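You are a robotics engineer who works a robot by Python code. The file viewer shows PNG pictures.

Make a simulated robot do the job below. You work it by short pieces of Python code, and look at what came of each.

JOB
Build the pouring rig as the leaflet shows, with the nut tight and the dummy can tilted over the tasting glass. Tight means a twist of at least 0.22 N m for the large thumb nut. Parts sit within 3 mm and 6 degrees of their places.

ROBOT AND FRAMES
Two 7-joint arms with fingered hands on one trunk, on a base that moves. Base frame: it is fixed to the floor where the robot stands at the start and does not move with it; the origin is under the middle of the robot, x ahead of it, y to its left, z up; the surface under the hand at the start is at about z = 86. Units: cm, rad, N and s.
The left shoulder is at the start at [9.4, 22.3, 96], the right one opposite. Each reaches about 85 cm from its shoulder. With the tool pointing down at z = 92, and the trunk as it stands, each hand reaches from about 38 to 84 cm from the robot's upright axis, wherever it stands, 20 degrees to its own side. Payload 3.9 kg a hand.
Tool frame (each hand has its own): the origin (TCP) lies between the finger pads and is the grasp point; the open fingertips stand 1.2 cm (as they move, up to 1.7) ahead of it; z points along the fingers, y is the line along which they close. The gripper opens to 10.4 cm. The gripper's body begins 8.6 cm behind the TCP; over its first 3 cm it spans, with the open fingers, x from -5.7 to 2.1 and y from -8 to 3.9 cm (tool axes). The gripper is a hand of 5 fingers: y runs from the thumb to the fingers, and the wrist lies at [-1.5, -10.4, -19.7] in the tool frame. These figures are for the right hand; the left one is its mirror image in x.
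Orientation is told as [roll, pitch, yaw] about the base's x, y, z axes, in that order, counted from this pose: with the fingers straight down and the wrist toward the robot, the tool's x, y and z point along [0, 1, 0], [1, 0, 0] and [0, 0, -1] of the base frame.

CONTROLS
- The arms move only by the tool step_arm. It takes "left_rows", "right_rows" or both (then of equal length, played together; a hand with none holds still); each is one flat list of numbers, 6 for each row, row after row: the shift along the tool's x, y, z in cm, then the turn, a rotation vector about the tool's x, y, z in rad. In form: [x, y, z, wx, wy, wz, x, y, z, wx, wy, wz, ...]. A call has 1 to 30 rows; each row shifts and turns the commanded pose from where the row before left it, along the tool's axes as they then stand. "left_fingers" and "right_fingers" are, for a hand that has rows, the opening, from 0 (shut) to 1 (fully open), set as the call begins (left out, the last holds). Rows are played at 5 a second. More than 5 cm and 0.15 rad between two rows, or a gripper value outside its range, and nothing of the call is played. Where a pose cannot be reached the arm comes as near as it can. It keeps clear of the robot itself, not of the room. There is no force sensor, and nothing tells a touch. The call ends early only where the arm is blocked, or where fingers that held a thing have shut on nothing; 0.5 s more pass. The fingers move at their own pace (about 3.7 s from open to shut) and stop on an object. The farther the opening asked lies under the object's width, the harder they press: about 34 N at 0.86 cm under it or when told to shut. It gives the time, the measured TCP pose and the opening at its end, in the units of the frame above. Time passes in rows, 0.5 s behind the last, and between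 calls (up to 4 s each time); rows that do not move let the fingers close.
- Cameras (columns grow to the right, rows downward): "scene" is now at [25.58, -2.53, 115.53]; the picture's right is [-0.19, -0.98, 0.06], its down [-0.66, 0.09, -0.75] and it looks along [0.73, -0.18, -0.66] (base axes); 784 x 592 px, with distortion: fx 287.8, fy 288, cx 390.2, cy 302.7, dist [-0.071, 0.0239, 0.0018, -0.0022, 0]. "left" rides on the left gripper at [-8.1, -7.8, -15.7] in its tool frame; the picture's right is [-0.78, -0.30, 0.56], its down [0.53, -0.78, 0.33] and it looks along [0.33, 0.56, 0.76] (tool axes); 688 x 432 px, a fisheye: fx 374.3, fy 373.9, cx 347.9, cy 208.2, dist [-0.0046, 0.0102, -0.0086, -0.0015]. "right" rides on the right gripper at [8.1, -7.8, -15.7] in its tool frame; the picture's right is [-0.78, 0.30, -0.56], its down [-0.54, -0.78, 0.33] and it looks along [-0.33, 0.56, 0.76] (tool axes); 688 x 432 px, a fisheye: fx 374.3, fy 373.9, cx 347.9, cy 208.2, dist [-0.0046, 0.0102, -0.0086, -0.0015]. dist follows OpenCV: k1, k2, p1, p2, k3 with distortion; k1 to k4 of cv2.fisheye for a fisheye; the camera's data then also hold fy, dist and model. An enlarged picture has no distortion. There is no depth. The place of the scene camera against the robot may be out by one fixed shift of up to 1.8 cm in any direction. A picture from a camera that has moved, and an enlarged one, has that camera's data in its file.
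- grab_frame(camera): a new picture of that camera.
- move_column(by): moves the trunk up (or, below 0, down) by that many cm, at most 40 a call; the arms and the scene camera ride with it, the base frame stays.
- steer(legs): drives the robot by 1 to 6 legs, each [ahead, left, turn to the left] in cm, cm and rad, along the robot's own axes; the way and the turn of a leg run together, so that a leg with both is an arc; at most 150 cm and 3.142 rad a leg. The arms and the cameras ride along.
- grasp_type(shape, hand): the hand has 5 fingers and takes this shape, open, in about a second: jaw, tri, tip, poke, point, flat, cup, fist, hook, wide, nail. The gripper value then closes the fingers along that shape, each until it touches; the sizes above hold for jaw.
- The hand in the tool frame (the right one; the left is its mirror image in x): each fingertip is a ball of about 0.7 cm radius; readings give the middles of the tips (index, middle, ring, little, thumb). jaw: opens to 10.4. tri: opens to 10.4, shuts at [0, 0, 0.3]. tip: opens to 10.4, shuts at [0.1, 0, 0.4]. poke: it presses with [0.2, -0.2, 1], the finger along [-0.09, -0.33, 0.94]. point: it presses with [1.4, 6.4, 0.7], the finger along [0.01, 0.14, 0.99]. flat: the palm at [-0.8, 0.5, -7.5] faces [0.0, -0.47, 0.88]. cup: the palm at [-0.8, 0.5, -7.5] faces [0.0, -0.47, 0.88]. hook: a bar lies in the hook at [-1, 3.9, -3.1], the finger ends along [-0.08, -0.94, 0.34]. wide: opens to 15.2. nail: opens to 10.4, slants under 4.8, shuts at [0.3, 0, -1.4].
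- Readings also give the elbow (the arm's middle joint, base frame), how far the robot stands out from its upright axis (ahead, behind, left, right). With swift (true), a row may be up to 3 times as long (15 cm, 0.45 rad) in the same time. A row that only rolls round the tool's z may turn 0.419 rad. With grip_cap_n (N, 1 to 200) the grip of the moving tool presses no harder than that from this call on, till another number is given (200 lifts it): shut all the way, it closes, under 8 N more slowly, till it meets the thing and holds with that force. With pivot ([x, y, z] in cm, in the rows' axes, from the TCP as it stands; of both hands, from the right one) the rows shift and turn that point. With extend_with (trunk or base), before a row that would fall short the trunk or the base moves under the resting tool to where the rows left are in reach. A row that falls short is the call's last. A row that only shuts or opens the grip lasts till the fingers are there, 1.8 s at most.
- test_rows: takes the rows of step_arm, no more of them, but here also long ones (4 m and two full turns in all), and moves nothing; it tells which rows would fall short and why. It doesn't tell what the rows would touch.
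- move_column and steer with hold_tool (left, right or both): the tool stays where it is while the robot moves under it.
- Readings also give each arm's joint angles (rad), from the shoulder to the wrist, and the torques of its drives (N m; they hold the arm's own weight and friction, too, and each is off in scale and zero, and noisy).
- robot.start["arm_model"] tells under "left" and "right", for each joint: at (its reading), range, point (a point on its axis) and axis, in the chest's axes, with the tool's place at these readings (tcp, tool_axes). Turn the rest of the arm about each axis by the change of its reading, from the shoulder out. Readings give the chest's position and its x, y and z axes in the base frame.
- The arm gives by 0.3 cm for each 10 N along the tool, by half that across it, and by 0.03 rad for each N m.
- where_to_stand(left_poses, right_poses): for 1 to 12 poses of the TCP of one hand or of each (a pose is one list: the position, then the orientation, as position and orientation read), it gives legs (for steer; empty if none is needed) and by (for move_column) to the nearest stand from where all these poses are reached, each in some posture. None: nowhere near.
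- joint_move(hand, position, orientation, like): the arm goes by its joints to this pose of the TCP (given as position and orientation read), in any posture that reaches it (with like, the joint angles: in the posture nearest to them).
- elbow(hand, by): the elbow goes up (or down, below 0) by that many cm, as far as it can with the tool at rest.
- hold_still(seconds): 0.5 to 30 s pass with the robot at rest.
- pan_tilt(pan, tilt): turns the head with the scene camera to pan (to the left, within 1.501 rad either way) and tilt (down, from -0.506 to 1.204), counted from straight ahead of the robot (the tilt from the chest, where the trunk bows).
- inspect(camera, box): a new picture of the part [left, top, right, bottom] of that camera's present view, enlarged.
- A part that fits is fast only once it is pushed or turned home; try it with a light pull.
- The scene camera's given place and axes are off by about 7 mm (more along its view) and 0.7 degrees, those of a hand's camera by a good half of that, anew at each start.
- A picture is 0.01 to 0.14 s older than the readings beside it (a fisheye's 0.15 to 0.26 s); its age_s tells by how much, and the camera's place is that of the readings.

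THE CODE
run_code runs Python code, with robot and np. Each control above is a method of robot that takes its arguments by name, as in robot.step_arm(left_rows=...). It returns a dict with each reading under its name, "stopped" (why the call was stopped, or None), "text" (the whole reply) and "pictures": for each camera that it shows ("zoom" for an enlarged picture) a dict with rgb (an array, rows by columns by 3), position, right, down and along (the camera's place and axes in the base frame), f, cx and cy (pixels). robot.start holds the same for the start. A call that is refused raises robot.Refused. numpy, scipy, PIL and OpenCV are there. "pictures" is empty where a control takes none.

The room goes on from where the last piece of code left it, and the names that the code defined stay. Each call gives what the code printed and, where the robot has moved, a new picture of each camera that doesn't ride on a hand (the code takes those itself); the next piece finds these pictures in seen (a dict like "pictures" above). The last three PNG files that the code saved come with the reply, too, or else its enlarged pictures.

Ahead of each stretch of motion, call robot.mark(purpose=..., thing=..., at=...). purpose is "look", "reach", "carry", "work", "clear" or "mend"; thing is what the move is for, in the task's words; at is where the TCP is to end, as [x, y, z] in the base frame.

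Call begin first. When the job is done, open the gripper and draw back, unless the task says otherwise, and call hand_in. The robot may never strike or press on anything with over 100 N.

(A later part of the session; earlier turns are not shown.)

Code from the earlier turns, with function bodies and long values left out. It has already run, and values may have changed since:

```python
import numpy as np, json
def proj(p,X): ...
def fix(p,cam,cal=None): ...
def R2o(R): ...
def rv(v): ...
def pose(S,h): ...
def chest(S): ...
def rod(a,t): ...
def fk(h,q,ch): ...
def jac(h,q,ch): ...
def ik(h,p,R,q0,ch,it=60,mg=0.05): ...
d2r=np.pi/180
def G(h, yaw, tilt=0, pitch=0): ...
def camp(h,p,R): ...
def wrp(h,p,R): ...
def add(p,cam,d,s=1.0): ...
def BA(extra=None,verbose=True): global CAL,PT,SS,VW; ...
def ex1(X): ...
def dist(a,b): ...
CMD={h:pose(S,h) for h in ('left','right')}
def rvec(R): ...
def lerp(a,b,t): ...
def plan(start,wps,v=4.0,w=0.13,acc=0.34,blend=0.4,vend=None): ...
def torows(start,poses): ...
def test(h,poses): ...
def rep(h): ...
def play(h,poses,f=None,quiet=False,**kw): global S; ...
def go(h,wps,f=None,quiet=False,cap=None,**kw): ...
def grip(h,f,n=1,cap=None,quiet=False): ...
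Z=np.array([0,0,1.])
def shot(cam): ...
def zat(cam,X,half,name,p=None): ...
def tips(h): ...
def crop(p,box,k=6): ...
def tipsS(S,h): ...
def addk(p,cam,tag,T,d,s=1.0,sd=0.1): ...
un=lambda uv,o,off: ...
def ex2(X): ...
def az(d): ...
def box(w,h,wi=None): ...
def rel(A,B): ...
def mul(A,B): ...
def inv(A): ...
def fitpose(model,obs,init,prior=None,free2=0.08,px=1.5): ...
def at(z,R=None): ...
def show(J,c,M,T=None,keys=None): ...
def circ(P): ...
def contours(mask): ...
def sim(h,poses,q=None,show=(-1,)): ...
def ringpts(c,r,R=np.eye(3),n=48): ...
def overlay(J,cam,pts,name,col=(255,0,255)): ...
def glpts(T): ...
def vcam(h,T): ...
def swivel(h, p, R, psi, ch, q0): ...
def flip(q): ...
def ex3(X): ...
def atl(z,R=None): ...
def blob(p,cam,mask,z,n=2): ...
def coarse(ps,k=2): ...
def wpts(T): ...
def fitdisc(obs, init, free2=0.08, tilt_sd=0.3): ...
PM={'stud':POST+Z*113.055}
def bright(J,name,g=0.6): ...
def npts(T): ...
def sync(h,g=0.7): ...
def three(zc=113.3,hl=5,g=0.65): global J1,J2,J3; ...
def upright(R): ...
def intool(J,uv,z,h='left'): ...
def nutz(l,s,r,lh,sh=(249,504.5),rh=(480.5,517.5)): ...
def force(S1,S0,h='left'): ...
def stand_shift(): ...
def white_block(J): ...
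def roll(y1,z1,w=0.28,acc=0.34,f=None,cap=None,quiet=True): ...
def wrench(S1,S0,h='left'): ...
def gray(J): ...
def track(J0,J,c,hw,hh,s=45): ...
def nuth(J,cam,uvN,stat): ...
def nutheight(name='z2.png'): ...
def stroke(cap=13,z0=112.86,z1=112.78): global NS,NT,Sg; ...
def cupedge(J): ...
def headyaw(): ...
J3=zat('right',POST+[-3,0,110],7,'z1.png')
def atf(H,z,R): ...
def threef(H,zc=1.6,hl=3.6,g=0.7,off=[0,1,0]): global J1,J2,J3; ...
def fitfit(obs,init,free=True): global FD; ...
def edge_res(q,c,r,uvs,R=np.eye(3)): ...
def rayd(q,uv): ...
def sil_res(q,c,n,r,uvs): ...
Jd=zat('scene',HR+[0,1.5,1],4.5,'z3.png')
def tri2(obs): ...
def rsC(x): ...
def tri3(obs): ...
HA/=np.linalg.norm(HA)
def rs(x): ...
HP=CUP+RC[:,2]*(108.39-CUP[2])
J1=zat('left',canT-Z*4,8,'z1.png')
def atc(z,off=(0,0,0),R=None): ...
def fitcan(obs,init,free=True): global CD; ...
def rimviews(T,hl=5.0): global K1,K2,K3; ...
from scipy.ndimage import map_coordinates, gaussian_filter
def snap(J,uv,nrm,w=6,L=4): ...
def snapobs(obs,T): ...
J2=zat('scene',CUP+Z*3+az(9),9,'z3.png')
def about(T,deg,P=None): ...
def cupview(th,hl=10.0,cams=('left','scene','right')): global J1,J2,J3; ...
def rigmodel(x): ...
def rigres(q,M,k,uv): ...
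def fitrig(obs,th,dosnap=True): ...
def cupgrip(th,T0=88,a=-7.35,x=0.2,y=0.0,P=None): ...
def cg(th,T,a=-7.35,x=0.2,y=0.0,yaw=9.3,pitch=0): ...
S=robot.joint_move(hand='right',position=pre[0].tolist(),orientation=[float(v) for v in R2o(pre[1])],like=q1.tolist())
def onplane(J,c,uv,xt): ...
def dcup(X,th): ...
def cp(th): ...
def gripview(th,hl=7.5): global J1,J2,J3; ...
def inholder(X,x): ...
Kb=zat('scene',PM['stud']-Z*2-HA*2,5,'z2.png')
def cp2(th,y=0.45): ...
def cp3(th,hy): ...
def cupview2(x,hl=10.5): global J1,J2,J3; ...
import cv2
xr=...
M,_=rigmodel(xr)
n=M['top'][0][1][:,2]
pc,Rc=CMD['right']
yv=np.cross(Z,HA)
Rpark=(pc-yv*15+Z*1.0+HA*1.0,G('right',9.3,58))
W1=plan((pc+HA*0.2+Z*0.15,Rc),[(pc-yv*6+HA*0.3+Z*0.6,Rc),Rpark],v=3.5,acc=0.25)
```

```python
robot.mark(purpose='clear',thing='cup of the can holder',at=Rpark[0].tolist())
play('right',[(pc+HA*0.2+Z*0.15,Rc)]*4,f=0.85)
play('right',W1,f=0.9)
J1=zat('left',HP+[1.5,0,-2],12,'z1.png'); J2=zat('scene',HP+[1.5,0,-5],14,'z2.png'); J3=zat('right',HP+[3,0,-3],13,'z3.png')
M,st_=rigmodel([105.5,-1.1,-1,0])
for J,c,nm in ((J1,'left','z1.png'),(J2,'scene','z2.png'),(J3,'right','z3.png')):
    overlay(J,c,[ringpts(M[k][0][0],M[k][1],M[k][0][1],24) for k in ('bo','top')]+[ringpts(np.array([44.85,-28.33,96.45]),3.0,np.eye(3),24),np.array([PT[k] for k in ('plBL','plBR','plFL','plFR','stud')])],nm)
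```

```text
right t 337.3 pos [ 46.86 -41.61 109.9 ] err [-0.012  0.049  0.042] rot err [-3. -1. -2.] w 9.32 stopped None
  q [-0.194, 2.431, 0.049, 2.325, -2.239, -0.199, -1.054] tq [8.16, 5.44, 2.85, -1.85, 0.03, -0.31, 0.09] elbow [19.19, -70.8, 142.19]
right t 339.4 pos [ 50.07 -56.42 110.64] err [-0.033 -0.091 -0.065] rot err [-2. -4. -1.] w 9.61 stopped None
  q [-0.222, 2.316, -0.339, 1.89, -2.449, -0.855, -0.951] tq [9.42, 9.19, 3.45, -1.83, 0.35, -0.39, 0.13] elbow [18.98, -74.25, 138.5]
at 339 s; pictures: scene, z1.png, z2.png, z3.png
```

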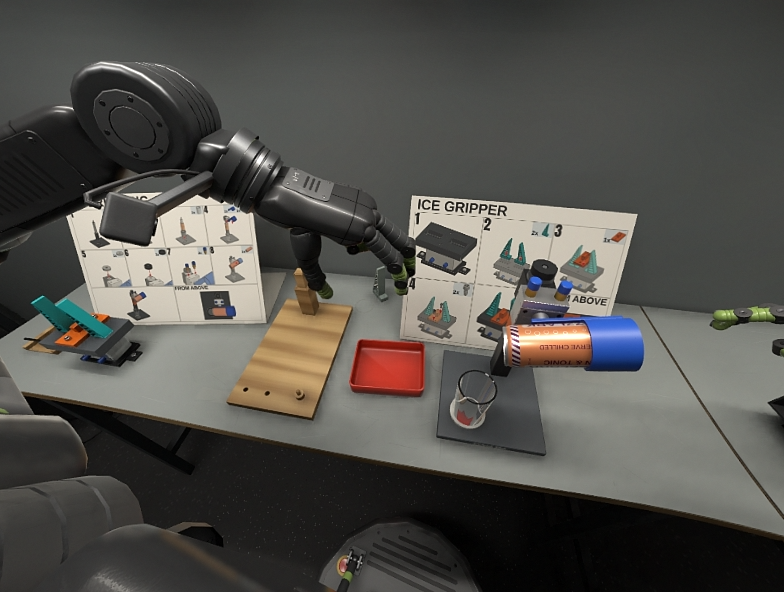

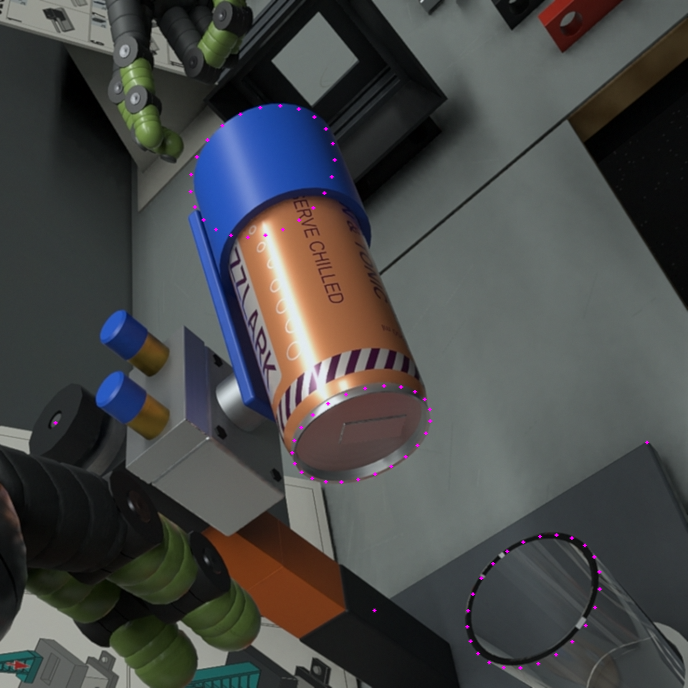

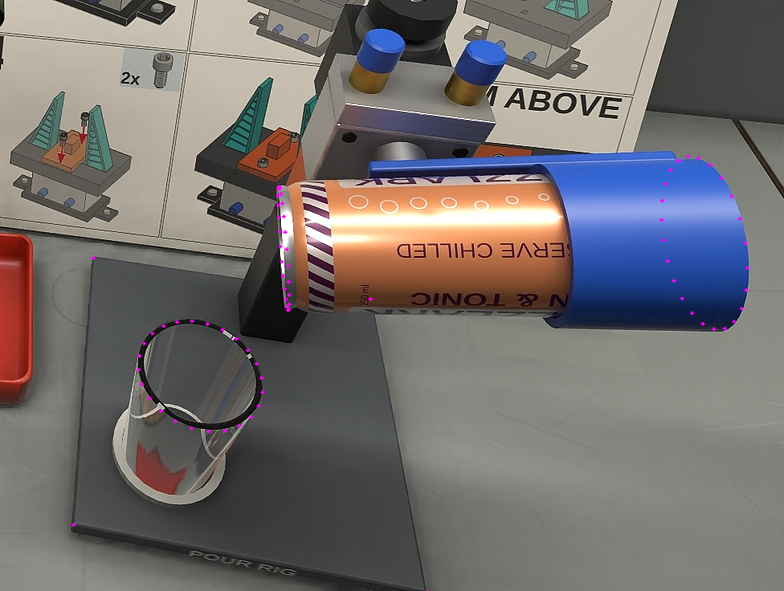

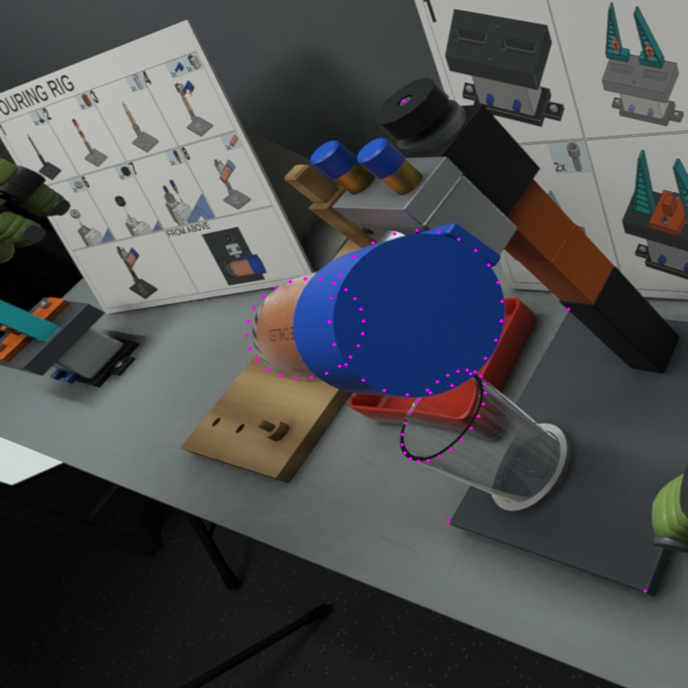

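```python
Ea=zat('scene',HP+[1.0,-2.3,0],10.5,'z1.png')
S=robot.hold_still(seconds=4)
Eb=zat('scene',HP+[1.0,-2.3,0],10.5,'z1.png')
ga,gb=[cv2.cvtColor(E['rgb'],cv2.COLOR_RGB2GRAY) for E in (Ea,Eb)]
def shift(box):
    x0,y0,x1,y1=box; m=cv2.matchTemplate(gb[y0-10:y1+10,x0-10:x1+10],ga[y0:y1,x0:x1],cv2.TM_CCOEFF_NORMED); _,v,_,l=cv2.minMaxLoc(m); return (l[0]-10,l[1]-10,round(v,2))
print('can',shift((140,230,330,370)),'cup',shift((600,170,715,400)),'head',shift((200,30,410,170)))
Kn=zat('scene',PM['stud']-Z*2-HA*2,5,'z2.png')
def nutphase(J):
    q=fix(J,'scene'); g=gaussian_filter(cv2.cvtColor(J['rgb'],cv2.COLOR_RGB2GRAY).astype(float),0.8)
    A=np.arange(-85,75,1.0); rr=np.arange(1.45,2.05,0.005); R=[]
    for a in A:
        P=proj(q,np.array([PM['stud']+az(a)*r for r in rr])); v=map_coordinates(g,[P[:,1],P[:,0]],order=1); R.append(rr[np.argmax(np.gradient(v))])
    R=np.array(R); a=A*d2r; X=np.c_[np.ones_like(a),np.cos(a),np.sin(a),np.cos(12*a),np.sin(12*a)]; c=np.linalg.lstsq(X,R,rcond=None)[0]
    return round(np.degrees(np.arctan2(c[4],c[3]))/12,1),round(np.hypot(c[3],c[4]),3),round(c[0],2)
print('nut phase: t274',nutphase(Jd),'t326',nutphase(Kb),'now',nutphase(Kn))
Kr=zat('right',PM['stud']-Z*2.5-HA*1.5,5,'z3.png')
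```

```text
can (0, 0, 1.0) cup (0, 0, 1.0) head (0, 0, 0.99)
nut phase: t274 (np.float64(6.4), np.float64(0.019), np.float64(1.67)) t326 (np.float64(6.5), np.float64(0.019), np.float64(1.67)) now (np.float64(5.1), np.float64(0.019), np.float64(1.67))
at 343 s; pictures: scene, z1.png, z2.png, z3.png
```

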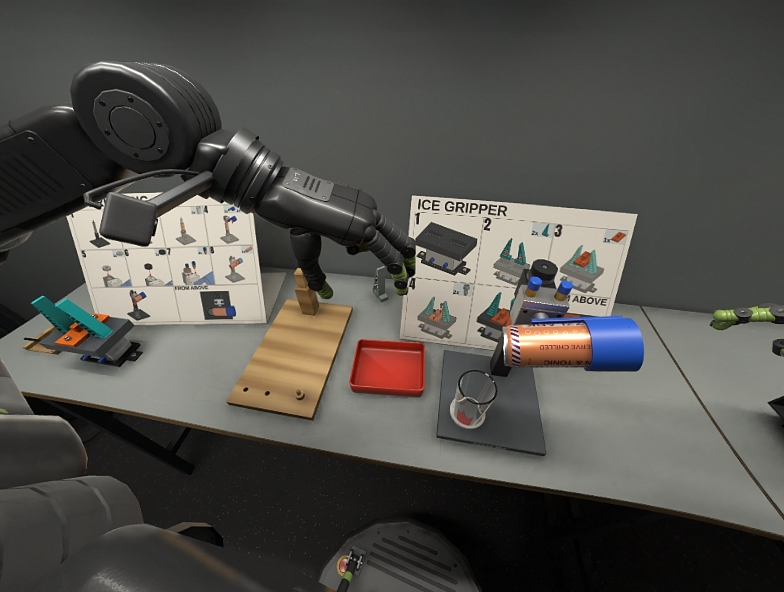

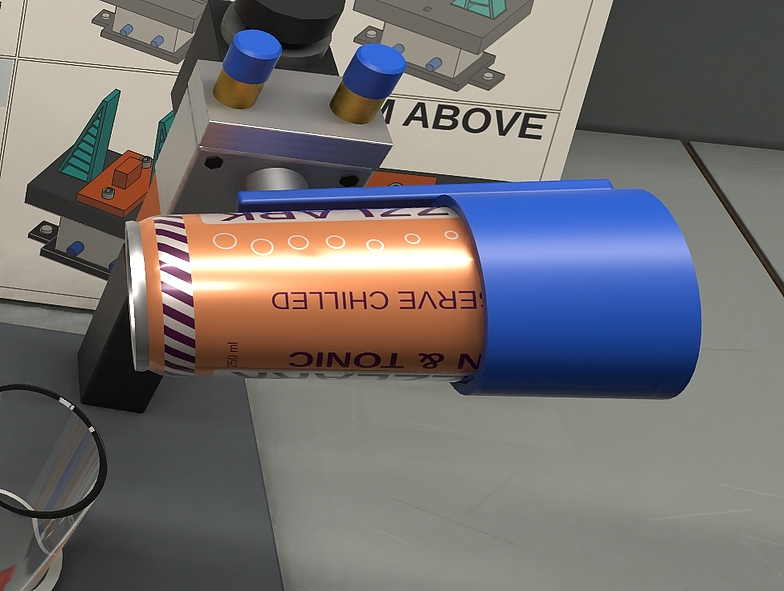

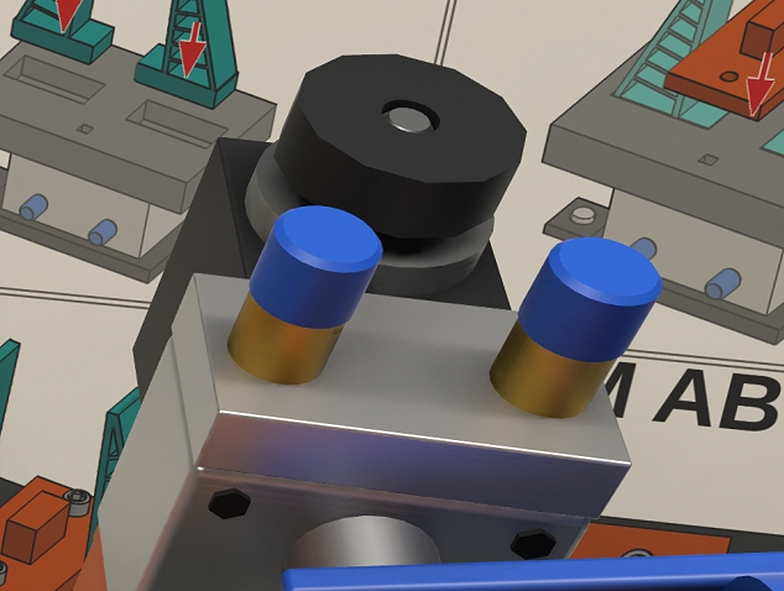

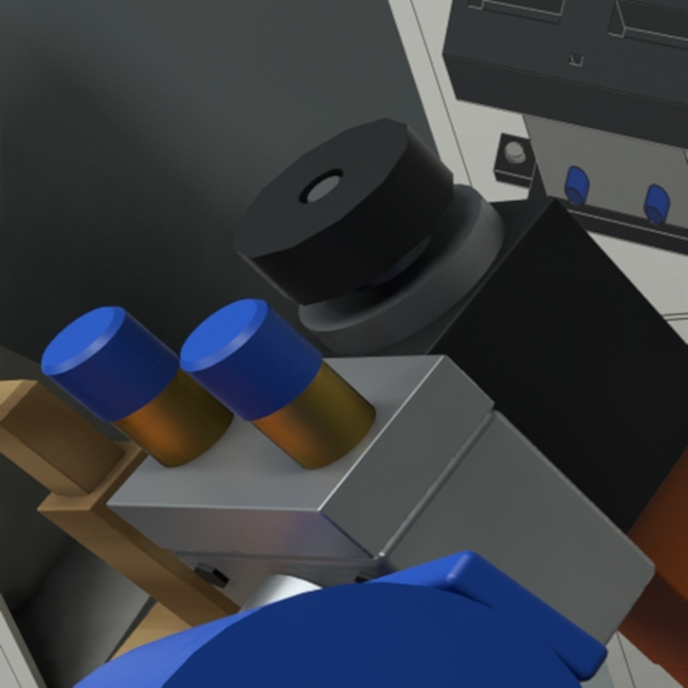

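Request:
hand_in()

```text
Handed in.
```

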